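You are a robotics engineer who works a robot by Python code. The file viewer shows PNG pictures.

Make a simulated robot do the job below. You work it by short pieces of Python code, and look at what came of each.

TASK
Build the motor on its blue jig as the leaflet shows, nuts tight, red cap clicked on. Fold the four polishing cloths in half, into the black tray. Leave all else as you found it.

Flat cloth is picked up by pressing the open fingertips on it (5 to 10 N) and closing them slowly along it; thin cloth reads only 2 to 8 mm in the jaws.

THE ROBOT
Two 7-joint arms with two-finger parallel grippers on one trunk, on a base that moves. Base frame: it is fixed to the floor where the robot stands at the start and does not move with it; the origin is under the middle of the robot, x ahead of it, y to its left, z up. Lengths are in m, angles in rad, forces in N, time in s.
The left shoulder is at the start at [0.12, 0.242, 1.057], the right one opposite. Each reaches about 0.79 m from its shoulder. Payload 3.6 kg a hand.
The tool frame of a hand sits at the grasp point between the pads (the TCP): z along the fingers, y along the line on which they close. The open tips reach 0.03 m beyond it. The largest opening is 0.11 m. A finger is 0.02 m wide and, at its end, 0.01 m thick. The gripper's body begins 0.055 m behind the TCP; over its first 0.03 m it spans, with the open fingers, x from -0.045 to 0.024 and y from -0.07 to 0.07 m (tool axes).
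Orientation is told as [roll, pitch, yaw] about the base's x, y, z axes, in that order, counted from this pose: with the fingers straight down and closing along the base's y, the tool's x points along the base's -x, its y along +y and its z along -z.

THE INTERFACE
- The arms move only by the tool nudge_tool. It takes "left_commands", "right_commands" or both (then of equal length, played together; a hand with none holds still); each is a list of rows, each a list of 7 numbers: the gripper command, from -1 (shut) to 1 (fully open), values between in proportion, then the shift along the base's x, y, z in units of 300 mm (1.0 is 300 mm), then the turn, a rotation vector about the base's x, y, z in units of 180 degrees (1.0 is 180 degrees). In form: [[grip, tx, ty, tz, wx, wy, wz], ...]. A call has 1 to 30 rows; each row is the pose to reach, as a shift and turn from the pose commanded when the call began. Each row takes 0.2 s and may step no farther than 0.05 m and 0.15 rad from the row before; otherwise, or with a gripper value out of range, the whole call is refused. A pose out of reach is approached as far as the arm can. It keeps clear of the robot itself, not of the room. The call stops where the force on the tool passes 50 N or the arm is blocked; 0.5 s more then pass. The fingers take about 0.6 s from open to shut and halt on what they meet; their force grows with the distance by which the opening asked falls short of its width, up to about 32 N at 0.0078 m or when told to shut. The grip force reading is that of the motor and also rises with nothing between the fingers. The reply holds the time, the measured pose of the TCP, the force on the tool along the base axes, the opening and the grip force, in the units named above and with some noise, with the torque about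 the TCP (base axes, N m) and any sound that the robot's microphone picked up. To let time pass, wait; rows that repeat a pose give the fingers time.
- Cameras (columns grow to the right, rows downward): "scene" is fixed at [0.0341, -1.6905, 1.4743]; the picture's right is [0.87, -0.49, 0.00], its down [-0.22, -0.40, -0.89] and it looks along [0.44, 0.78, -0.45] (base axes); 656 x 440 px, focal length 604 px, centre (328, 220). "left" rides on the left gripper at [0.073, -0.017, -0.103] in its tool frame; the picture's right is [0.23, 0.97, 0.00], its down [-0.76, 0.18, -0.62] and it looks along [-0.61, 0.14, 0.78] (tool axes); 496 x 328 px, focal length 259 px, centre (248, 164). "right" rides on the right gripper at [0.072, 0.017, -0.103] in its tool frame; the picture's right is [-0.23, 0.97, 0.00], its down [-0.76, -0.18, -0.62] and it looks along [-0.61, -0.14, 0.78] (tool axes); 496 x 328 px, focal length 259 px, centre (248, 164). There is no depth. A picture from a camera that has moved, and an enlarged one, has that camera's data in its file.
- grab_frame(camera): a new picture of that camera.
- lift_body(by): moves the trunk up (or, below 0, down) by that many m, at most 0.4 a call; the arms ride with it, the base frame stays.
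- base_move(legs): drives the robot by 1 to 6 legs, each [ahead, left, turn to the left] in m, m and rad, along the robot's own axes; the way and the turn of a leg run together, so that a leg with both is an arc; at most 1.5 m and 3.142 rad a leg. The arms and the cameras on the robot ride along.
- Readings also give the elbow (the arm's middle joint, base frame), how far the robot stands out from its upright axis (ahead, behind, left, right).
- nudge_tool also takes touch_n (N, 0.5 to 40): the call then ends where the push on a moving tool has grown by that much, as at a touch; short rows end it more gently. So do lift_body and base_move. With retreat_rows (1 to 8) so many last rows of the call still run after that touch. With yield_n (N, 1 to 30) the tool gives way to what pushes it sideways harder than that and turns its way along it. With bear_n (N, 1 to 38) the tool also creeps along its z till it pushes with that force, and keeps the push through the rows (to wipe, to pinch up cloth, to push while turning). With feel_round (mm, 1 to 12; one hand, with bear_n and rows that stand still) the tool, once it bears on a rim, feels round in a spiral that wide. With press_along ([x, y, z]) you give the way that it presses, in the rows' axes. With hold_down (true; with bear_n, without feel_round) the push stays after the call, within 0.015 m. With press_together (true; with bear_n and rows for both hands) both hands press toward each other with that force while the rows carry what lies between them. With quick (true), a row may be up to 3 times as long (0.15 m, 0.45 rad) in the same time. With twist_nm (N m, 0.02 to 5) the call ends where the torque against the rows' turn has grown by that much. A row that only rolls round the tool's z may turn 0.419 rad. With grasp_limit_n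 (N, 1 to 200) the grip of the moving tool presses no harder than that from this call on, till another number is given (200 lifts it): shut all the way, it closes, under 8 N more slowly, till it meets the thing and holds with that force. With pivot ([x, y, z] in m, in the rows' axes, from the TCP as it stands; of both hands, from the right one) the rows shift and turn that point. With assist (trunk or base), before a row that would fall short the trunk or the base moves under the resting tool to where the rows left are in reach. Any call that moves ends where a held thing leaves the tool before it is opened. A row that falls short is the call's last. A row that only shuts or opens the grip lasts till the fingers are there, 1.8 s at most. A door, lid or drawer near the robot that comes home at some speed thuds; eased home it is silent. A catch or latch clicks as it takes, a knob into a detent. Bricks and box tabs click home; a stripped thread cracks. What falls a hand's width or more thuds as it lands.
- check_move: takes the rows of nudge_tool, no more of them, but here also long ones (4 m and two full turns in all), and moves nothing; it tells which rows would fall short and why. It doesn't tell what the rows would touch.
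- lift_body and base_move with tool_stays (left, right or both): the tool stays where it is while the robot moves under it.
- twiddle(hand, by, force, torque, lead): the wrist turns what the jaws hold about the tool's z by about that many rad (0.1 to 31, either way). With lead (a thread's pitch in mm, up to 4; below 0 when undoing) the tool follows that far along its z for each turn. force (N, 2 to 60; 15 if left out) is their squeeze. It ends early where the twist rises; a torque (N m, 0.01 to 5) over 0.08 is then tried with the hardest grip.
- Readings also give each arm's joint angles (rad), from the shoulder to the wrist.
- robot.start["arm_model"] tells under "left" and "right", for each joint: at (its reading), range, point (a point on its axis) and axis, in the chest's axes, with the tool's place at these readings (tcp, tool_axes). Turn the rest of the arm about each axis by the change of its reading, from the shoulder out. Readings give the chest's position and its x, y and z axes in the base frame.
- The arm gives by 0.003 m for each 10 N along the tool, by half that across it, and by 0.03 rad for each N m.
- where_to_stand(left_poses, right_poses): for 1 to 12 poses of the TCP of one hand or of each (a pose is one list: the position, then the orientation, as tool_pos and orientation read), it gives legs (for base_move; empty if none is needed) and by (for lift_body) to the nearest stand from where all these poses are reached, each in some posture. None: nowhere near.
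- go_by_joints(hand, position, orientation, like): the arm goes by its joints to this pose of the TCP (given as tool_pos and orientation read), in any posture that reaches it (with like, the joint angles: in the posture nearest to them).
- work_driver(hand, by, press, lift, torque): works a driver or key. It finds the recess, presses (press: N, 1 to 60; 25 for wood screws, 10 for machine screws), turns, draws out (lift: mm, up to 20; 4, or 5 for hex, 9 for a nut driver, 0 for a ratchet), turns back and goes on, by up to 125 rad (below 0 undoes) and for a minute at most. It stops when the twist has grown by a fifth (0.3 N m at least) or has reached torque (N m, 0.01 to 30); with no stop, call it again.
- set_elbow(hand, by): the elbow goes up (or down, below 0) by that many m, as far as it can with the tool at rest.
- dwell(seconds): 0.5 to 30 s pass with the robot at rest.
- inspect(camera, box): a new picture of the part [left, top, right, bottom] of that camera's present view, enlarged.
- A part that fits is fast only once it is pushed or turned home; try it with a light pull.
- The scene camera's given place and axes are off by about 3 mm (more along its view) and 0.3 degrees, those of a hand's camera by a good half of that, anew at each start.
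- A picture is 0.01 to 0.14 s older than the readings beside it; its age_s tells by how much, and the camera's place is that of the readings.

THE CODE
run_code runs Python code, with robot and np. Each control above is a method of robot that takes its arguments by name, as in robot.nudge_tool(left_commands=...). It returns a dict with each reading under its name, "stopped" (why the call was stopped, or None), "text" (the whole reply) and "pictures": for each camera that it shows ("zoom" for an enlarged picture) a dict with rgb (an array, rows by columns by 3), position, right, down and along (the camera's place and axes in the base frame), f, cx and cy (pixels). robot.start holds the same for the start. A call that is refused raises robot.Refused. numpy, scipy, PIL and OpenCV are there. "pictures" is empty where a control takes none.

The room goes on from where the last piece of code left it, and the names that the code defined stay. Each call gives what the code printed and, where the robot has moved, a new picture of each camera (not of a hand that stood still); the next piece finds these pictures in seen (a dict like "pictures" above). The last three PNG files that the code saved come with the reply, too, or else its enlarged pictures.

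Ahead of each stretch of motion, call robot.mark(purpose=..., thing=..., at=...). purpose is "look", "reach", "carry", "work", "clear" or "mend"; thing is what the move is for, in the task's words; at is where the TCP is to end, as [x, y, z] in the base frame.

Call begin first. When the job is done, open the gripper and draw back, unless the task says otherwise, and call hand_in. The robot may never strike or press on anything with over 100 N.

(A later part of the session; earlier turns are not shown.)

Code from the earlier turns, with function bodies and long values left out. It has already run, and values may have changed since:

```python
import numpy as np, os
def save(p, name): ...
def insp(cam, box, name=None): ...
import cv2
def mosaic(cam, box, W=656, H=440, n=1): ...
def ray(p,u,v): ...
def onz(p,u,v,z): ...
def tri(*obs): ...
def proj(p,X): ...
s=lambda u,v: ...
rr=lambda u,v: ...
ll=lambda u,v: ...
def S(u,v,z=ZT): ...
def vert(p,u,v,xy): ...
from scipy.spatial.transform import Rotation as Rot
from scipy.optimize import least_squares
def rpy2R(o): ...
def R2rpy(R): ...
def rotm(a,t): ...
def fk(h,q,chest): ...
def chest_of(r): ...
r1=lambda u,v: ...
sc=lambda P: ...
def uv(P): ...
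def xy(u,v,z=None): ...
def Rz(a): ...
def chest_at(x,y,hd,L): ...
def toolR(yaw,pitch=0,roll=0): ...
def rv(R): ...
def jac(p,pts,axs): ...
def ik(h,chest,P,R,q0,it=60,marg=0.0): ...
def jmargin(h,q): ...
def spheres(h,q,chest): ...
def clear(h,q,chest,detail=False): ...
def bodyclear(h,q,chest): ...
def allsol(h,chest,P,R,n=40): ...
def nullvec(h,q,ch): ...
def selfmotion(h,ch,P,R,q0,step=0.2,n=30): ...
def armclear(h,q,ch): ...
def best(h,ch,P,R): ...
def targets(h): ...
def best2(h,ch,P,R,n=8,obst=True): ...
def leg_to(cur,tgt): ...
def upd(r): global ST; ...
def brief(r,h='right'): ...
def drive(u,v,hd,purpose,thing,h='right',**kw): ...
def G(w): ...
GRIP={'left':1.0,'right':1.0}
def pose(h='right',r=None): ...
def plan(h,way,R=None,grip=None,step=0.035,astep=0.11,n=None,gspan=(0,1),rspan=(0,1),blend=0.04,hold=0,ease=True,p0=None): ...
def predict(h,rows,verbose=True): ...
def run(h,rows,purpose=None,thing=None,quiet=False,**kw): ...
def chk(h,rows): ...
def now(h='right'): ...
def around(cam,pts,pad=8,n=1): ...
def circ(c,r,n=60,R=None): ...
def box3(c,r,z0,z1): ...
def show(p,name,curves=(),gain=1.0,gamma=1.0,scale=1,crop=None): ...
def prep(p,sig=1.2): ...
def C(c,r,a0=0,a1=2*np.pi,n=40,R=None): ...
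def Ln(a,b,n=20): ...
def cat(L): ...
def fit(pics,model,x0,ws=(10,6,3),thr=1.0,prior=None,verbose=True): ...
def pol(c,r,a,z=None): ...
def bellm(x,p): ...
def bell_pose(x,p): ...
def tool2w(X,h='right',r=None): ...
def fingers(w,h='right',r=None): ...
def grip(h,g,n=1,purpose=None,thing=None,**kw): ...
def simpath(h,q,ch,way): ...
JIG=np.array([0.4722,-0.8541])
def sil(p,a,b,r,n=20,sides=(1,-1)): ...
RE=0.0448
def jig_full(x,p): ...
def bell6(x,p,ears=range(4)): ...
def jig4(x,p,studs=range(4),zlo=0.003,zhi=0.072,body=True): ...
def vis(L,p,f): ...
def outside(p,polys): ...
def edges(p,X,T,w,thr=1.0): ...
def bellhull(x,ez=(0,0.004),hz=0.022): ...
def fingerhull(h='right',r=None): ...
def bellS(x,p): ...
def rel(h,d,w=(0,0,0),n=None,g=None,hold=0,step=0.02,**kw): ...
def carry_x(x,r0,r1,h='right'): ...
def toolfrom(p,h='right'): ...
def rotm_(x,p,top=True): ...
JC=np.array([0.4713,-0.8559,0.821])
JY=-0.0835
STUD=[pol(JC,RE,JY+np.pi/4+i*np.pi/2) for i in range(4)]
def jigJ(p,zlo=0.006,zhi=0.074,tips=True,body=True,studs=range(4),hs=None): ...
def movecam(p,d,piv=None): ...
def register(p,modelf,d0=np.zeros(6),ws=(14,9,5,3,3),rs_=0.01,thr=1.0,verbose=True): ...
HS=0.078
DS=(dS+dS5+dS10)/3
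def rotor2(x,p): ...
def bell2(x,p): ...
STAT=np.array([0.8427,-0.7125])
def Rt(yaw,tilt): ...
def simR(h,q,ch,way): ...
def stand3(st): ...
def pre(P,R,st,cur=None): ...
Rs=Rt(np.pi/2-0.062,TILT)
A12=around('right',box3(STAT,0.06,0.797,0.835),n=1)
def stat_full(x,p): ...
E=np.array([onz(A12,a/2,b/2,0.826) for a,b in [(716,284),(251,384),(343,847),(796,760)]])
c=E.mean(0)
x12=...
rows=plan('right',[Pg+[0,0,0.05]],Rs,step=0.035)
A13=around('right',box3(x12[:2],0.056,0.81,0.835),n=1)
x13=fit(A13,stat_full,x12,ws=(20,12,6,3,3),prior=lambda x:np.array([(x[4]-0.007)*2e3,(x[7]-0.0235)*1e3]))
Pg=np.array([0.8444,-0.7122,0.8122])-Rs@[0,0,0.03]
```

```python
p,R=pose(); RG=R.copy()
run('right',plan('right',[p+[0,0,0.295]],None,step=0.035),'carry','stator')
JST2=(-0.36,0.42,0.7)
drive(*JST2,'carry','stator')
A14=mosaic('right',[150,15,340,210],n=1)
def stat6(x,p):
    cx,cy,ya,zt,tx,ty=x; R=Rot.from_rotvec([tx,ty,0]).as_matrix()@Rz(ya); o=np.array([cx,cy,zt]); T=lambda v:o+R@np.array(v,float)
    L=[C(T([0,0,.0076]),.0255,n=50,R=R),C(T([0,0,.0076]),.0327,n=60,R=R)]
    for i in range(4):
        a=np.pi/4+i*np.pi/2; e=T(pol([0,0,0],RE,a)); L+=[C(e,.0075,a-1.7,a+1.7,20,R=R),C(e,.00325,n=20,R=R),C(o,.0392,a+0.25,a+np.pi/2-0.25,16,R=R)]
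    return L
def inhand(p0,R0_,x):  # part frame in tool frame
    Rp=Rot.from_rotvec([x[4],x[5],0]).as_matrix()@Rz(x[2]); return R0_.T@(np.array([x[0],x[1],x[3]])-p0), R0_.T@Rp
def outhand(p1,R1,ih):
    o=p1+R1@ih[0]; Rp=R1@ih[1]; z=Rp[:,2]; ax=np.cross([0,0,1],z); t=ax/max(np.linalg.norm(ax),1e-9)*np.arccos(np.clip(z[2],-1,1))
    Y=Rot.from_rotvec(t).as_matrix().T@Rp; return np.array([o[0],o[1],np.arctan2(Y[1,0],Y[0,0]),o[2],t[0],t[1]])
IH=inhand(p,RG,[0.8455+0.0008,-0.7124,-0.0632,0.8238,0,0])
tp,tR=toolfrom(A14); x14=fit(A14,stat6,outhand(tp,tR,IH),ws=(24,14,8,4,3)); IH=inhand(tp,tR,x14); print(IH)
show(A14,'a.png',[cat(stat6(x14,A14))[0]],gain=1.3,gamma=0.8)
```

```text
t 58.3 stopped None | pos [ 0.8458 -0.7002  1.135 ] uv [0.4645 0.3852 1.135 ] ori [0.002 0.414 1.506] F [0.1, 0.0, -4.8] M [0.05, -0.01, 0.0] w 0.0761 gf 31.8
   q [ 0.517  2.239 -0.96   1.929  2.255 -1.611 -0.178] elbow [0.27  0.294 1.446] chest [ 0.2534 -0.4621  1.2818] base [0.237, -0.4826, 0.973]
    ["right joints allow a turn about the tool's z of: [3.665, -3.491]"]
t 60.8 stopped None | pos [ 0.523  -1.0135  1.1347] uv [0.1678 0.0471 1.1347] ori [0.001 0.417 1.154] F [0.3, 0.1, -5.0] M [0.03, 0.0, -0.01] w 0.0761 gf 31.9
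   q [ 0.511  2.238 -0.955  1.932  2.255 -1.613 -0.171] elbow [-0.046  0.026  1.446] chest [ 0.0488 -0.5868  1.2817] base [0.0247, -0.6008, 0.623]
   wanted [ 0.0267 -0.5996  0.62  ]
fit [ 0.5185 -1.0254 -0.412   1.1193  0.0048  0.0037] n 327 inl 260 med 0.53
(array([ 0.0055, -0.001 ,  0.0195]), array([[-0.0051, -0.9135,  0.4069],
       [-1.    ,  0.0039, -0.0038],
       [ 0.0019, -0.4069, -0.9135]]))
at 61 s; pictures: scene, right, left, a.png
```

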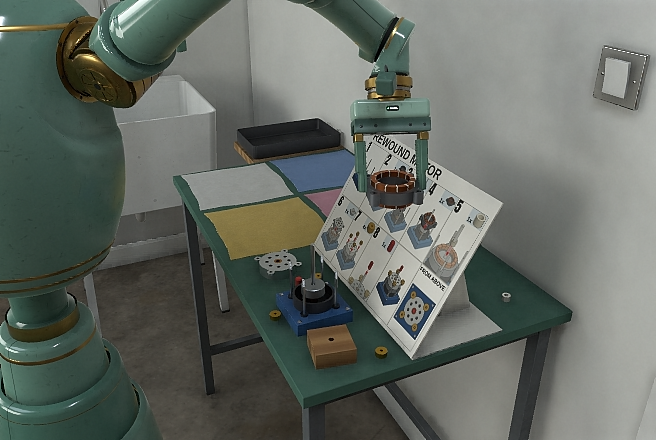

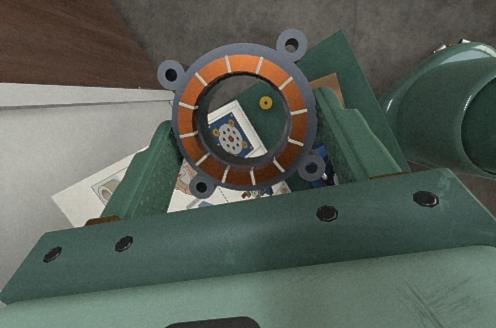

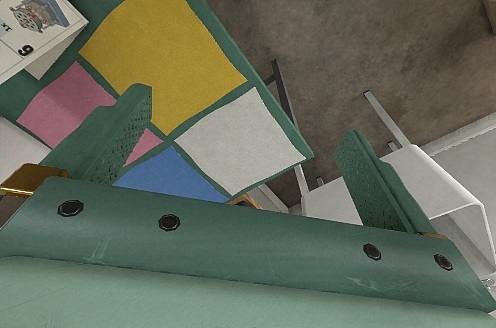

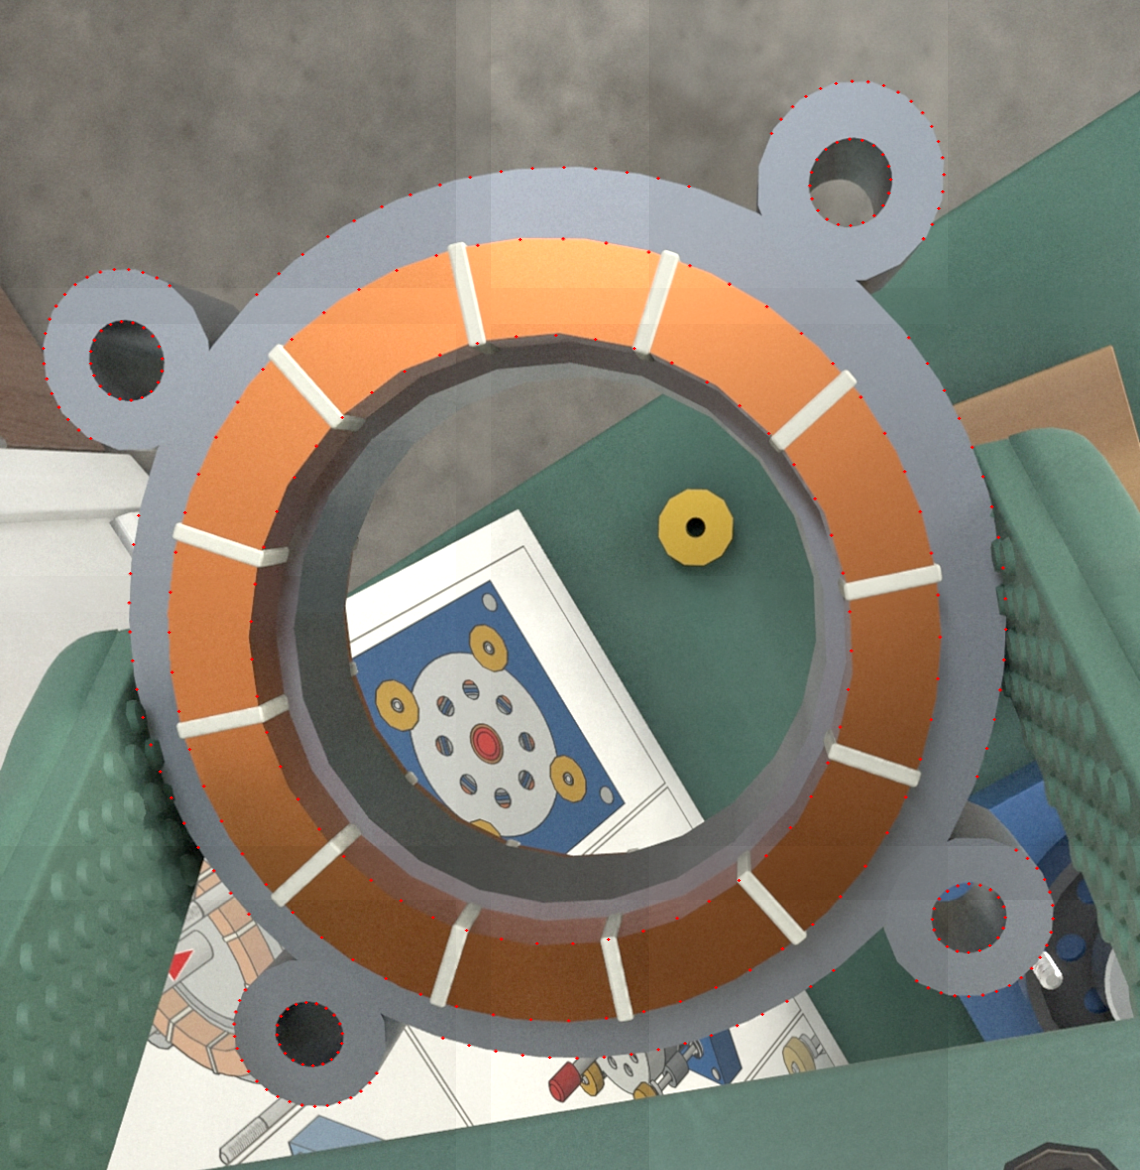

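```python
def toolfor(o,yaw,ih,tilt=(0,0)):
    Rp=Rot.from_rotvec([tilt[0],tilt[1],0]).as_matrix()@Rz(yaw); R=Rp@ih[1].T; return np.array(o)-R@ih[0],R
Pt,Rtg=toolfor([0.4705,-0.8552,0.931],JY-np.pi/2,IH); print(Pt,R2rpy(Rtg))
rows=plan('right',[Pt+[0,0,0.095],Pt],Rtg,rspan=(0,0.7),blend=0.03,astep=0.14,step=0.03); print(len(rows)); predict('right',rows)
if chk('right',rows): run('right',rows,'carry','stator')
H15=mosaic('right',[150,15,340,210],n=1); H15['cam']='H'
S15=around('scene',box3(JIG,0.08,0.81,0.96),n=2); S15['cam']='S'
show(H15,'a.png',gain=1.3,gamma=0.8); show(S15,'b.png',gain=1.3,gamma=0.8,scale=1.5)
```

```text
[ 0.4835 -0.8553  0.9466] [-0.0042  0.419  -0.0891]
15
pred q [-0.17  1.81 -0.53  1.89  2.31 -1.21  1.07] True end (np.float64(0.102), 'box', np.float64(0.314), 'wrist') arm 0.126 worst 0.102 elbow [0.06 0.05 1.33]
check: every row is in reach
t 64.2 stopped None | pos [ 0.4828 -0.855   0.9462] uv [0.115  0.2018 0.9462] ori [-0.005  0.423 -0.087] F [-0.2, 0.1, -4.7] M [0.0, -0.08, 0.0] w 0.0761 gf 32.0
   q [-0.187  1.808 -0.524  1.888  2.309 -1.215  1.07 ] elbow [0.059 0.054 1.331] chest [ 0.0484 -0.587   1.2815] base [0.0246, -0.6008, 0.623]
    ["right joints allow a turn about the tool's z of: [2.443, -4.189]"]
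at 64 s; pictures: scene, right, a.png, b.png
```

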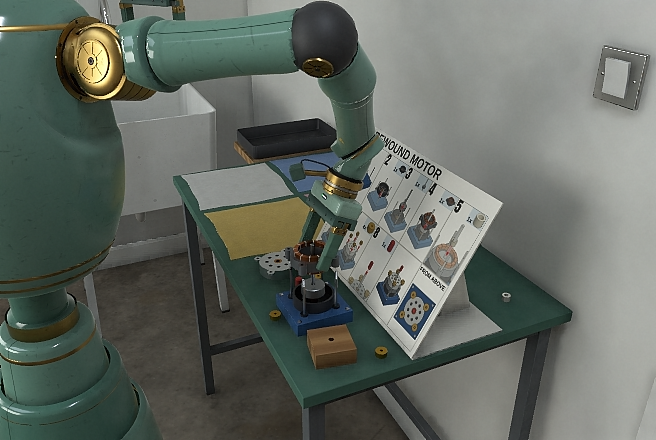

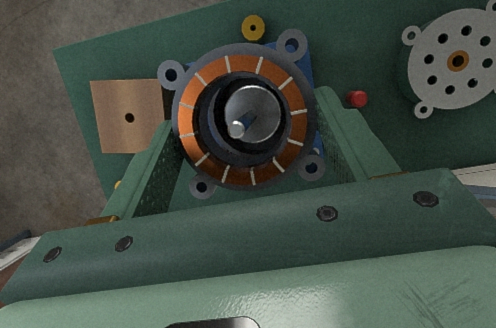

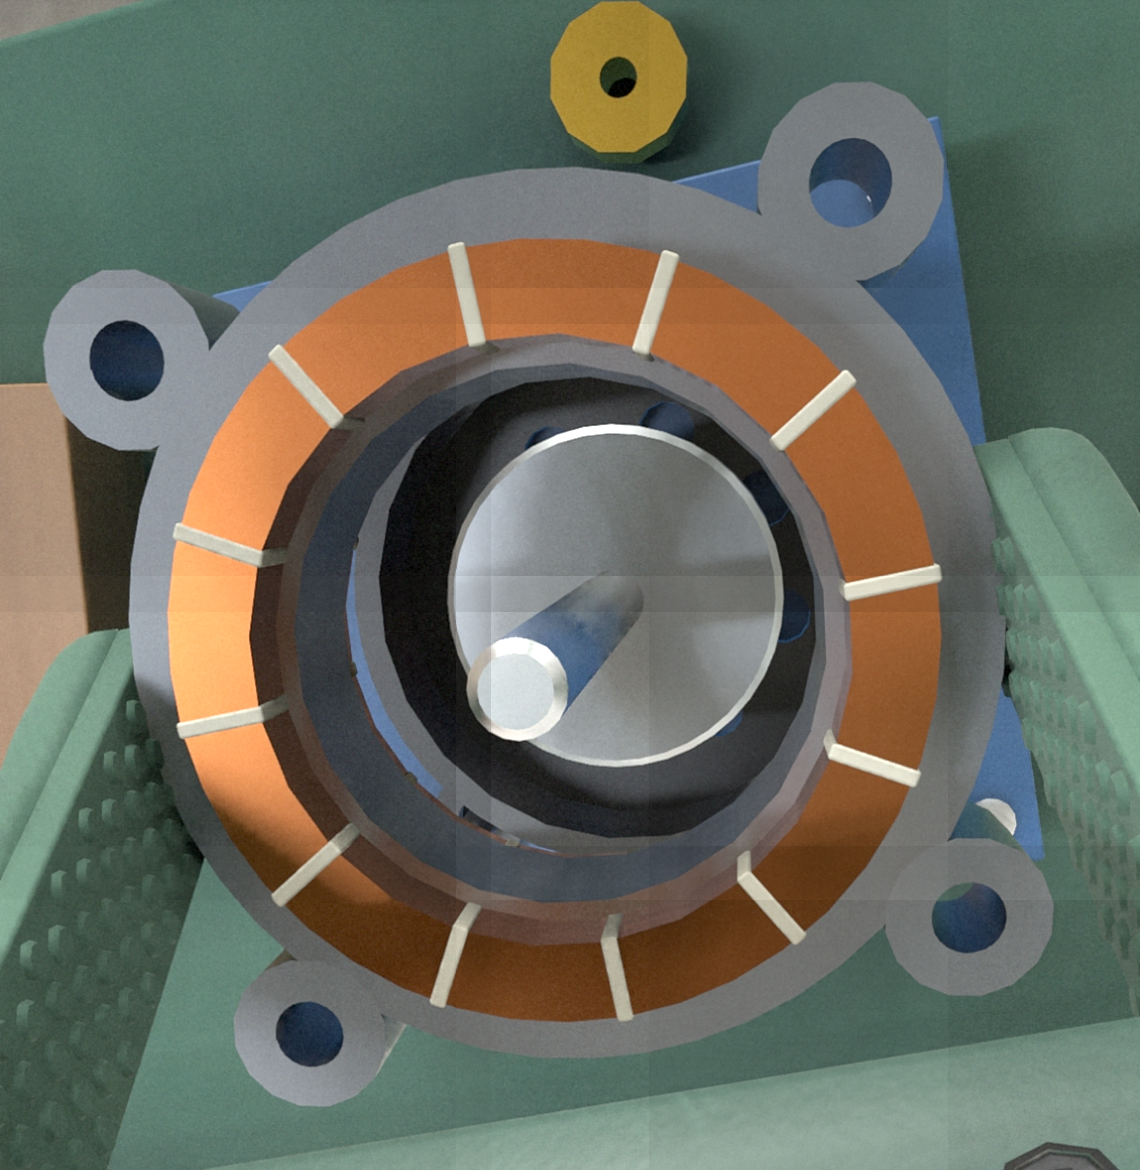

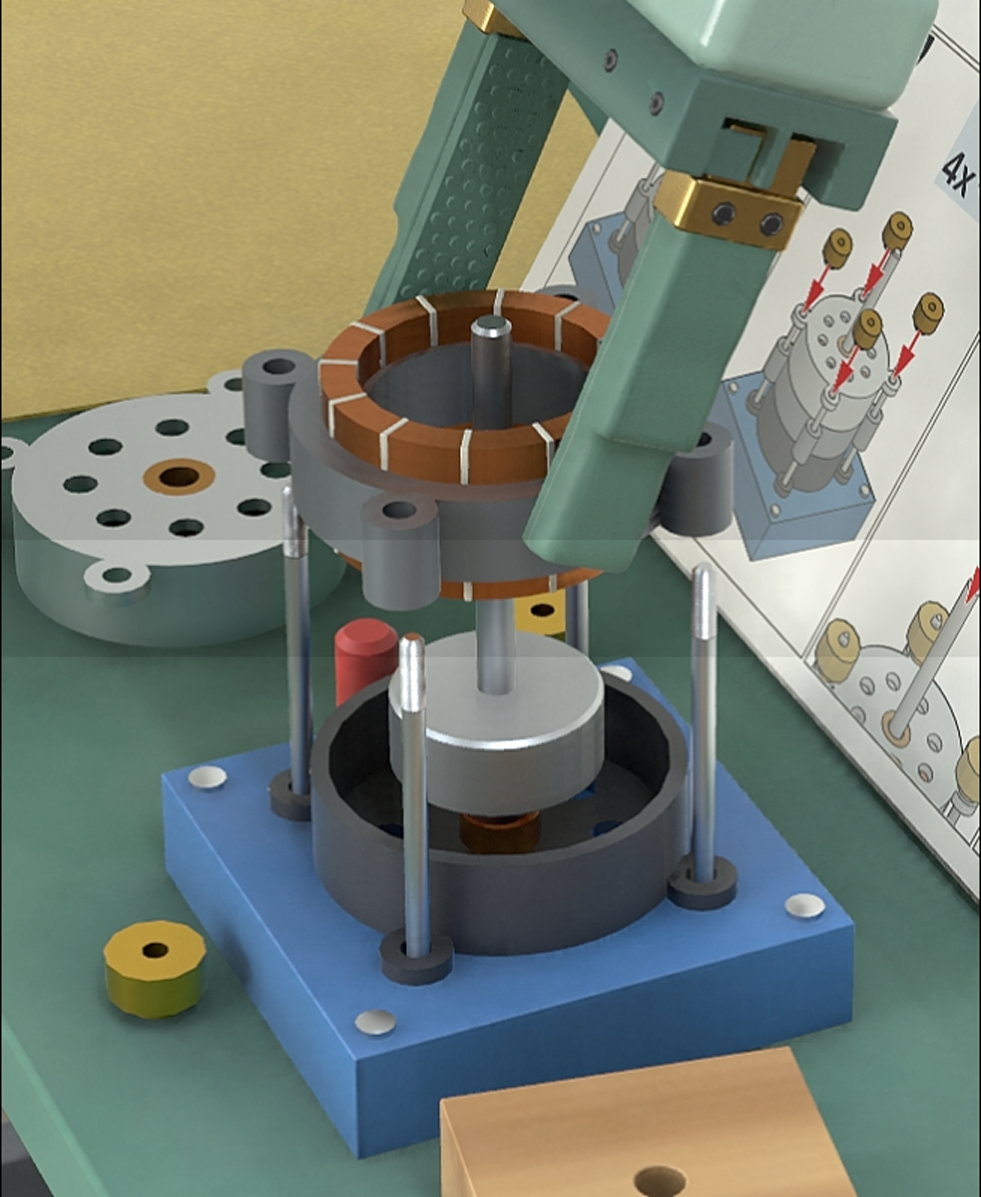

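```python
def jointfit(items,x0,ws=(12,8,5,3,3),prior=None,thr=1.0):
    """items: list of (pic, camfun(x)->d or None, model(x,p)->list, mask or None)"""
    x=np.array(x0,float)
    for it in items: prep(it[0])
    def camof(it,x):
        q=dict(it[0]) if it[1] is None else movecam(it[0],it[1](x)); q['mask']=it[3]; return q
    for w in ws:
        D=[]
        for it in items:
            q=camof(it,x); D.append(edges(q,*cat(it[2](x,q)),w,thr))
        def res(x_,split=False):
            o=[]
            for it,(e,n,ok) in zip(items,D):
                q=camof(it,x_); o.append((((proj(q,cat(it[2](x_,q))[0])-e)*n).sum(1))[ok])
            if split: return o
            if prior is not None: o.append(prior(x_))
            return np.concatenate(o)
        sol=least_squares(res,x,loss='cauchy',f_scale=max(0.6,w/5),x_scale=1e-3,max_nfev=30); x=sol.x
    print('parts',[(len(o),int((np.abs(o)<1).sum()),round(float(np.median(np.abs(o))),2) if len(o) else None) for o in res(x,True)])
    return x,[camof(it,x) for it in items]
def mk(p,polys,dil=9):
    q=dict(p); m=np.zeros(p['rgb'].shape[:2],np.uint8)
    for P in polys: cv2.fillConvexPoly(m,cv2.convexHull(proj(p,P).clip(-2e4,2e4).astype(np.int32)),1)
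    return cv2.dilate(m,np.ones((dil,dil),np.uint8))
def frame(x):
    R=Rot.from_rotvec([x[4],x[5],0]).as_matrix()@Rz(x[2]); o=np.array([x[0],x[1],x[3]]); return R,o,(lambda v:o+R@np.array(v,float))
def facing(p,o,R,half=1.3):
    v=R.T@(p['position']-o); a=np.arctan2(v[1],v[0]); return a-half,a+half
HC=0.0175
def statS(x,p):
    R,o,T=frame(x); f=facing(p,o,R); L=[C(T([0,0,.0076]),.0255,n=50,R=R),C(T([0,0,.0076]),.0327,n=60,R=R)]
    for i in (0,1,2,3):
        a=np.pi/4+i*np.pi/2; e=T(pol([0,0,0],RE,a)); b=T(pol([0,0,0],RE,a,-HC)); 
        ang=np.arctan2(*(e-o)[1::-1])
        if np.cos(ang-0.7)>0.7: continue
        L+=[C(e,.00325,n=16,R=R),C(b,.0075,*facing(p,o,R,1.1),n=14,R=R)]
        sides=(1,-1) if np.cos(ang+2.45)>0.7 else ((-1,) if np.cos(ang-2.27)>0.7 else (1,))
        L+=sil(p,b+[0,0,.002],e-[0,0,.002],.0075,14,sides=sides)
    return L
ZR=0.8613
def rotorJ(xr,p,shaft=(0.003,0.012)):
    R=Rot.from_rotvec([xr[2],xr[3],0]).as_matrix(); o=np.array([xr[0],xr[1],ZR]); T=lambda v:o+R@np.array(v,float)
    if p['cam']=='H': return [C(o,.0212,n=70,R=R),C(T([0,0,.085]),.003,n=30,R=R),C(T([0,0,.084]),.004,n=30,R=R)]
    return [C(o,.0212,*facing(p,o,R),n=30,R=R),C(T([0,0,.085]),.003,n=16,R=R)]+sil(p,T([0,0,shaft[0]]),T([0,0,shaft[1]]),.004,10)+sil(p,T([0,0,.07]),T([0,0,.083]),.004,12)+sil(p,T([0,0,-.015]),T([0,0,-.003]),.0222,12)
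S15j=movecam(S15,DS); tp,tR=toolfrom(H15)
x15=fit(H15,stat6,outhand(tp,tR,IH),ws=(10,6,3,3)); IH=inhand(tp,tR,x15)
print('hand: rotor',onz(H15,615,594,ZR+.003),'shaft',onz(H15,516,690,ZR+.088),'corner',onz(H15,939,117,0.824),pol(JC,.0551*2**.5,JY+np.pi*3/4))
print('scene: ear',onz(S15j,399/1.5,510/1.5,0.928),STUD[2],'shaft',vert(S15j,491/1.5,323/1.5,JC[:2]))
```

```text
fit [ 0.469  -0.8548 -1.6511  0.9309 -0.0026  0.0026] n 329 inl 270 med 0.48
hand: rotor [ 0.4691 -0.855   0.8643] shaft [ 0.4702 -0.8562  0.9493] corner [ 0.42   -0.7957  0.824 ] [ 0.421  -0.7964  0.821 ]
scene: ear [ 0.4358 -0.8828  0.928 ] [ 0.4371 -0.8848  0.821 ] shaft [ 0.4706 -0.8556  0.9465]
at 64 s; pictures: none, as the robot has not moved
```

```python
def stathull(x,grow=0.0):
    R,o,T=frame(x); return [box3(o,0.0394,o[2]-HC,o[2])]+[box3(T(pol([0,0,0],RE,np.pi/4+i*np.pi/2)),0.0077,o[2]-HC,o[2]) for i in range(4)]+[box3(o,0.033,o[2]-HC-.008,o[2]+.008)]
fh=fingerhull()
mH=mk(H15,stathull(x15)+fh[:2]); mS=mk(S15,[fh[0]+[0,0,-.003]])
x0=np.r_[x15+[0.0008,0,0,-0.003,0,0], [0.4706,-0.8556,0,0], [0.0008,-0.0005,-0.003,-0.005,0,0]]
def jigedges(p): return [Ln(pol(JC,.0551*2**.5,JY+np.pi/4+i*np.pi/2),pol(JC,.0551*2**.5,JY+np.pi*3/4+i*np.pi/2),120) for i in range(4)]
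cH=lambda x:x[10:16]
items=[(H15,cH,lambda x,p:stat6(x[:6],p)+rotorJ(x[6:10],p),None),(H15,cH,lambda x,p:jigedges(p),mH),
       (S15j,None,lambda x,p:statS(x[:6],p),mS),(S15j,None,lambda x,p:rotorJ(x[6:10],p),None)]
xj,cams=jointfit(items,x0,ws=(10,7,5,3,3),prior=lambda x:x[13:16]/0.01)
print(xj[:6],xj[6:10],xj[10:]); print('need',JC[:2]-xj[:2],JY-np.pi/2-xj[2],'gap',xj[3]-HC-JC[2]-HS)
show(cams[0],'a.png',[cat(items[0][2](xj,cams[0]))[0],(cat(jigedges(0))[0],1)],gain=1.3,gamma=0.8)
show(cams[2],'b.png',[cat(statS(xj[:6],cams[2])+rotorJ(xj[6:10],cams[2]))[0],(cat(jigJ(cams[2]))[0],1)],gain=1.3,gamma=0.8,scale=2,crop=(200,300,1200,1300))
```

```text
parts [(432, 353, 0.49), (76, 74, 0.12), (193, 144, 0.54), (110, 64, 0.58)]
[ 0.4699 -0.8541 -1.6479  0.9279 -0.0155 -0.0021] [ 0.4714 -0.8548  0.0064 -0.0028] [ 0.001   0.0001 -0.0029 -0.0134 -0.0035  0.0028]
need [ 0.0014 -0.0018] -0.006420689638679589 gap 0.011419182265793373
at 64 s; pictures: a.png, b.png
```

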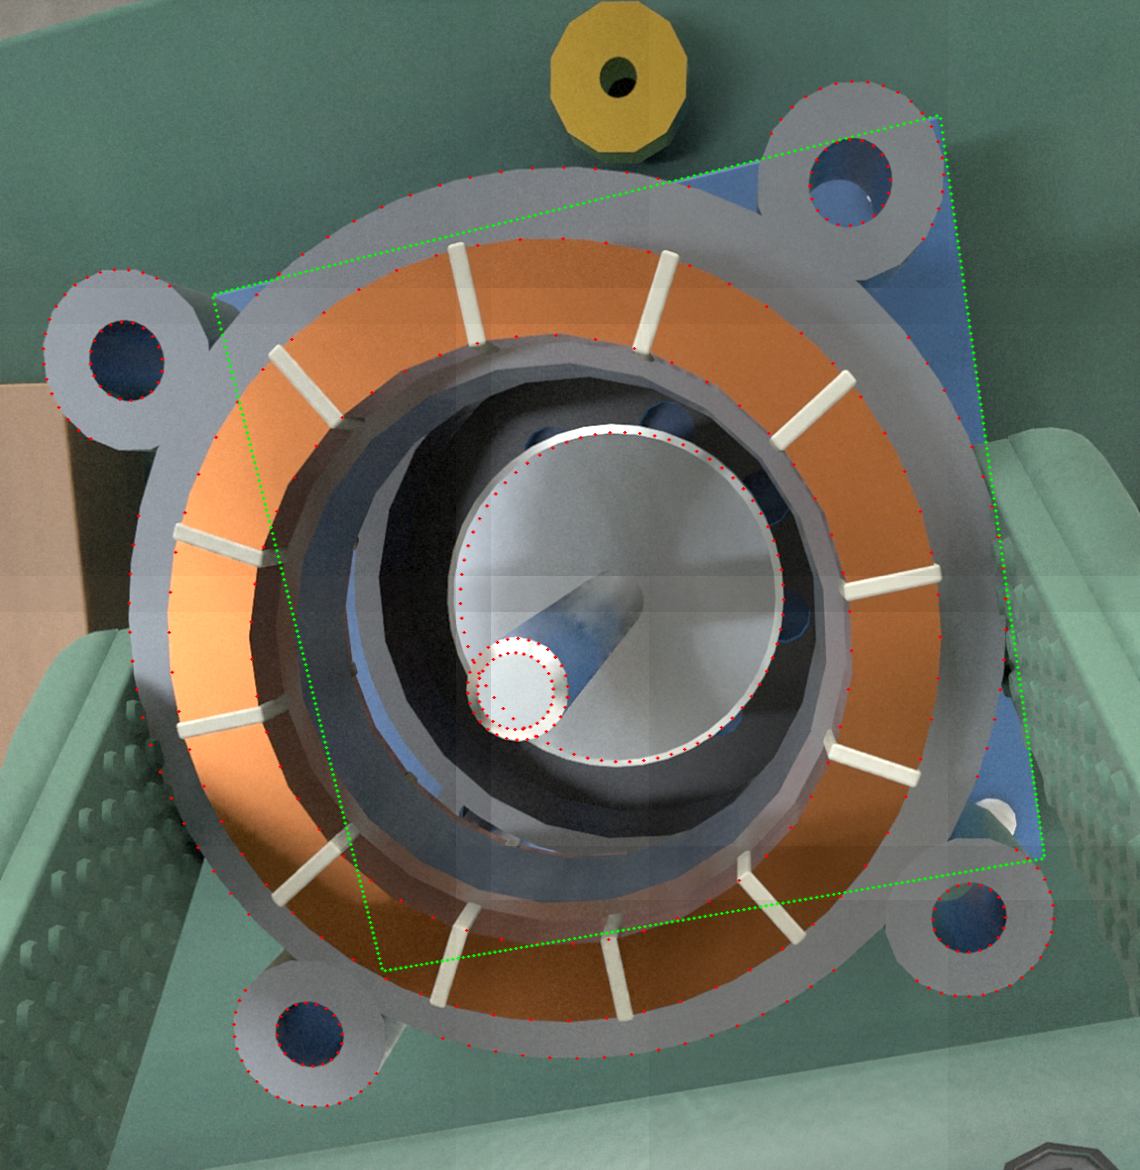

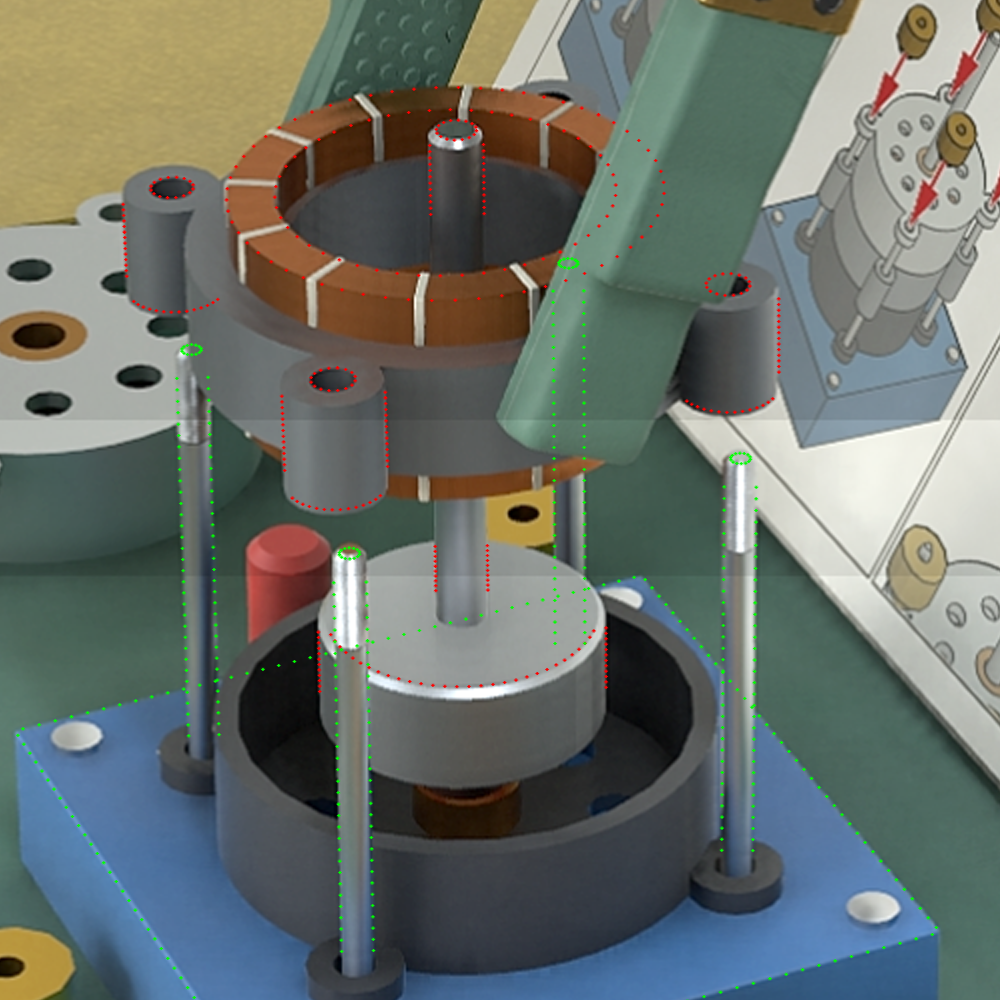

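```python
def adj(h,d,w,about,n=3):
    p,R=pose(h); Rw=Rot.from_rotvec(w).as_matrix(); dp=np.array(about)+Rw@(p-about)+np.array(d)-p
    return rel(h,dp,w,n=n)
run('right',adj('right',[0.0014,-0.0016,-0.008],[0.014,0.002,-0.006],x15[[0,1,3]]-[0,0,0.01]),'carry','stator')
def rotorJ(xr,p,shaft=(0.003,0.012),top=True):
    R=Rot.from_rotvec([xr[2],xr[3],0]).as_matrix(); o=np.array([xr[0],xr[1],ZR]); T=lambda v:o+R@np.array(v,float)
    if p['cam']=='H': return [C(o,.0211,n=60,R=R),C(T([0,0,-.001]),.0221,n=60,R=R),C(T([0,0,.085]),.003,n=30,R=R),C(T([0,0,.084]),.004,n=30,R=R)]
    return [C(T([0,0,.085]),.003,n=16,R=R)]+sil(p,T([0,0,.072]),T([0,0,.083]),.004,16)+sil(p,T([0,0,-.015]),T([0,0,-.003]),.0221,12)
def measure_stat(xprev):
    global H15,S15j,IH
    H15=mosaic('right',[150,15,340,210],n=1); H15['cam']='H'
    S15=around('scene',box3(JIG,0.08,0.81,0.96),n=2); S15['cam']='S'; S15j=movecam(S15,DS); tp,tR=toolfrom(H15)
    x15=fit(H15,stat6,outhand(tp,tR,IH),ws=(10,6,3,3)); IH=inhand(tp,tR,x15)
    fh=fingerhull(); mH=mk(H15,stathull(x15)+fh[:2]); mS=mk(S15,[fh[0]+[0,0,-.003]])
    d=xprev[10:16]; piv=JC+[0,0,.06]; o=piv+Rot.from_rotvec(d[3:]).as_matrix()@(x15[[0,1,3]]-piv)+d[:3]
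    x0=np.r_[o[0],o[1],x15[2]+d[5],o[2],x15[4]+d[3],x15[5]+d[4],xprev[6:]]
    items=[(H15,cH,lambda x,p:stat6(x[:6],p)+rotorJ(x[6:10],p),None),(H15,cH,lambda x,p:jigedges(p),mH),
       (S15j,None,lambda x,p:statS(x[:6],p),mS),(S15j,None,lambda x,p:rotorJ(x[6:10],p),None)]
    xj,cams=jointfit(items,x0,ws=(9,6,4,3,3),prior=lambda x:x[13:16]/0.01)
    print(xj[:6],xj[6:10],xj[10:]); print('need',JC[:2]-xj[:2],JY-np.pi/2-xj[2],'gap',xj[3]-HC-JC[2]-HS)
    show(cams[0],'a.png',[cat(items[0][2](xj,cams[0]))[0],(cat(jigedges(0))[0],1)],gain=1.3,gamma=0.8)
    show(cams[2],'b.png',[],gain=1.3,gamma=0.8,scale=2,crop=(200,300,1200,1300))
    return xj
xj2=measure_stat(xj)
```

```text
t 65.1 stopped None | pos [ 0.4844 -0.858   0.9383] uv [0.1169 0.199  0.9383] ori [ 0.008  0.424 -0.091] F [-0.1, 0.0, -4.8] M [0.01, -0.06, 0.0] w 0.0761 gf 31.6
   q [-0.187  1.782 -0.531  1.861  2.309 -1.211  1.045] elbow [0.059 0.052 1.323] chest [ 0.0484 -0.5869  1.2815] base [0.0246, -0.6008, 0.623]
    ["right joints allow a turn about the tool's z of: [2.443, -4.189]"]
fit [ 0.4709 -0.8576 -1.6601  0.9231  0.0109  0.0044] n 324 inl 263 med 0.48
parts [(499, 427, 0.42), (105, 99, 0.13), (188, 143, 0.54), (67, 55, 0.47)]
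[ 0.4716 -0.8565 -1.6564  0.9203 -0.0045 -0.0001] [ 0.471  -0.8555 -0.0062  0.0015] [ 0.0009  0.0005 -0.0029 -0.0155 -0.0034  0.0034]
need [-0.0003  0.0006] 0.0020561680906245883 gap 0.0037522565626784826
at 65 s; pictures: scene, right, a.png, b.png
```

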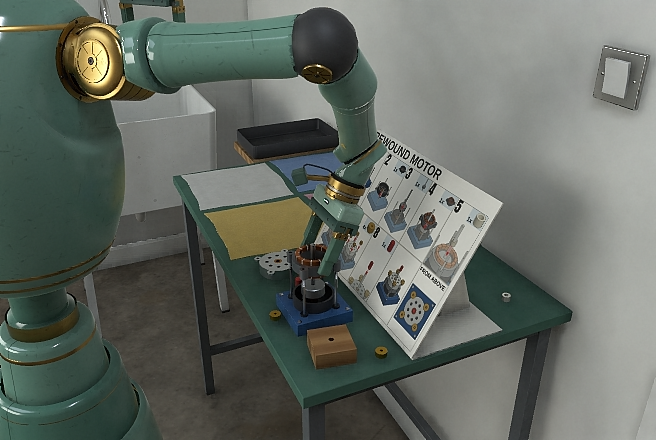

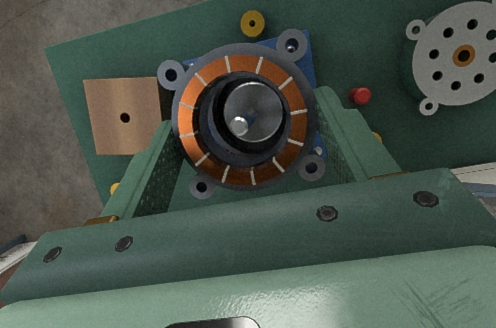

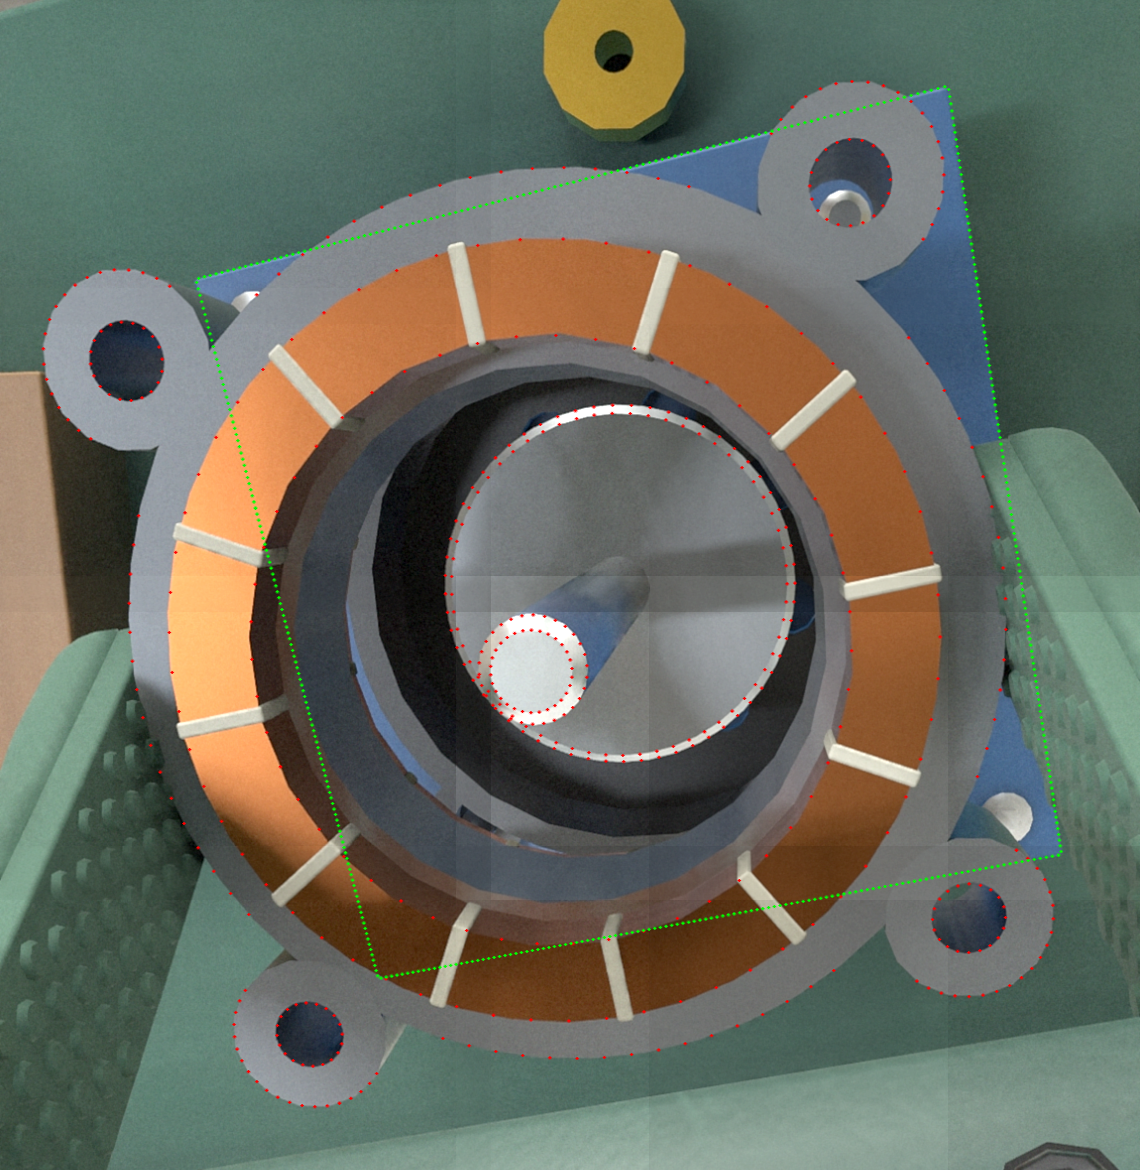

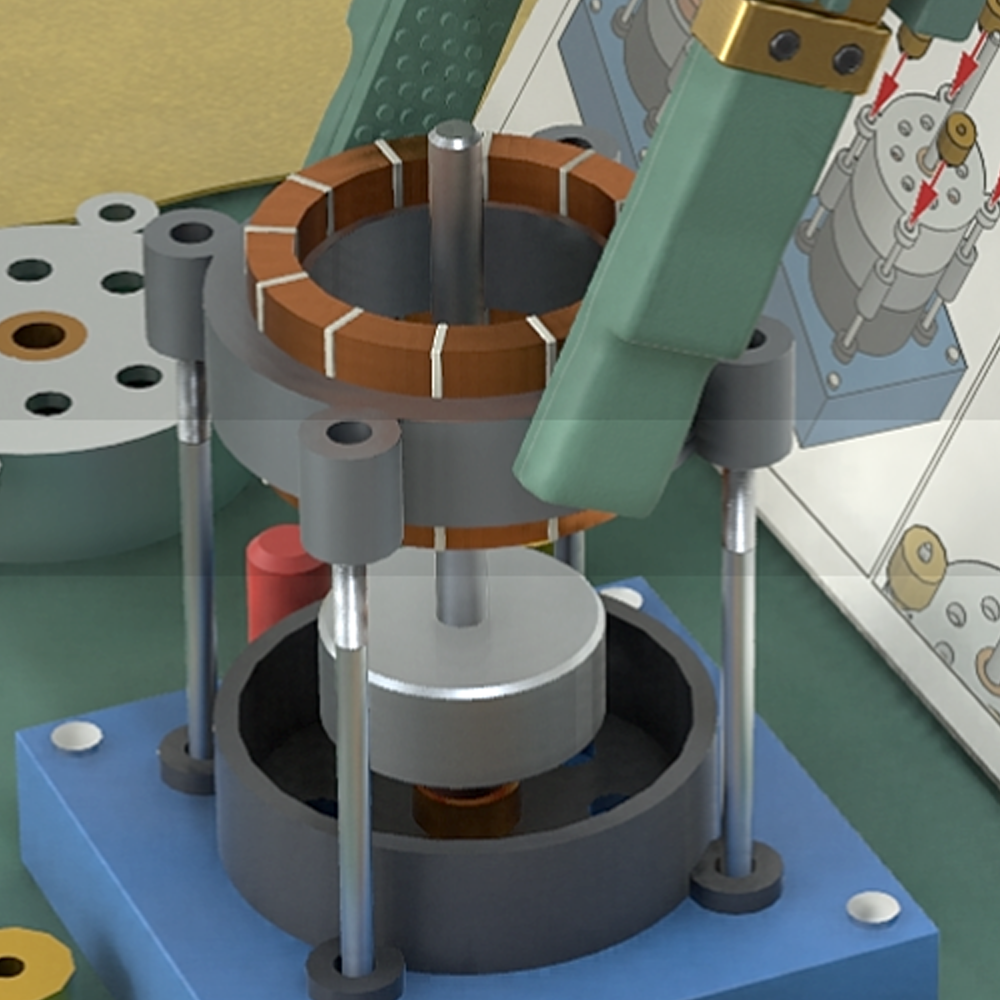

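```python
def slide(h,dxy,depth,w=(0,0,0),lead=0.003,stepz=0.005,g=None):
    n=int(np.ceil((depth-lead)/stepz)); zs=[lead*0.5,lead]+list(np.linspace(lead,depth,n+1)[1:]); g=GRIP[h] if g is None else g
    return [[g,dxy[0]*min(1,z/lead*1.5)/.3,dxy[1]*min(1,z/lead*1.5)/.3,-z/.3]+[a*min(1,z/lead*1.5)/np.pi for a in w] for z in zs]
r=run('right',slide('right',[-0.0002,0.0005],0.064,[0.002,0,0.002]),'carry','stator',touch_n=9)
S16=around('scene',box3(JIG,0.07,0.82,0.96),n=1); show(S16,'b.png',gain=1.3,gamma=0.8,scale=1.5)
```

```text
t 68.8 stopped stopped in row 15 (right hand): the force on the tool changed by as much as was asked; the commanded pose now lies on the row's line, as far along as the tool got | pos [ 0.4847 -0.8568  0.8804] uv [0.1171 0.2002 0.8804] ori [ 0.009  0.422 -0.089] F [-0.2, 0.1, -4.5] M [-0.01, -0.08, -0.01] w 0.0761 gf 32.2
   q [-0.211  1.504 -0.424  1.735  2.119 -1.37   1.147] elbow [0.044 0.037 1.241] chest [ 0.0481 -0.5868  1.2814] base [0.0246, -0.6008, 0.623]
    ["right joints allow a turn about the tool's z of: [1.745, -4.363]", "stopped in row 15 (right hand): the force on the tool changed by as much as was asked; the commanded pose now lies on the row's line, as far along as the tool got"]
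at 69 s; pictures: scene, right, b.png
```

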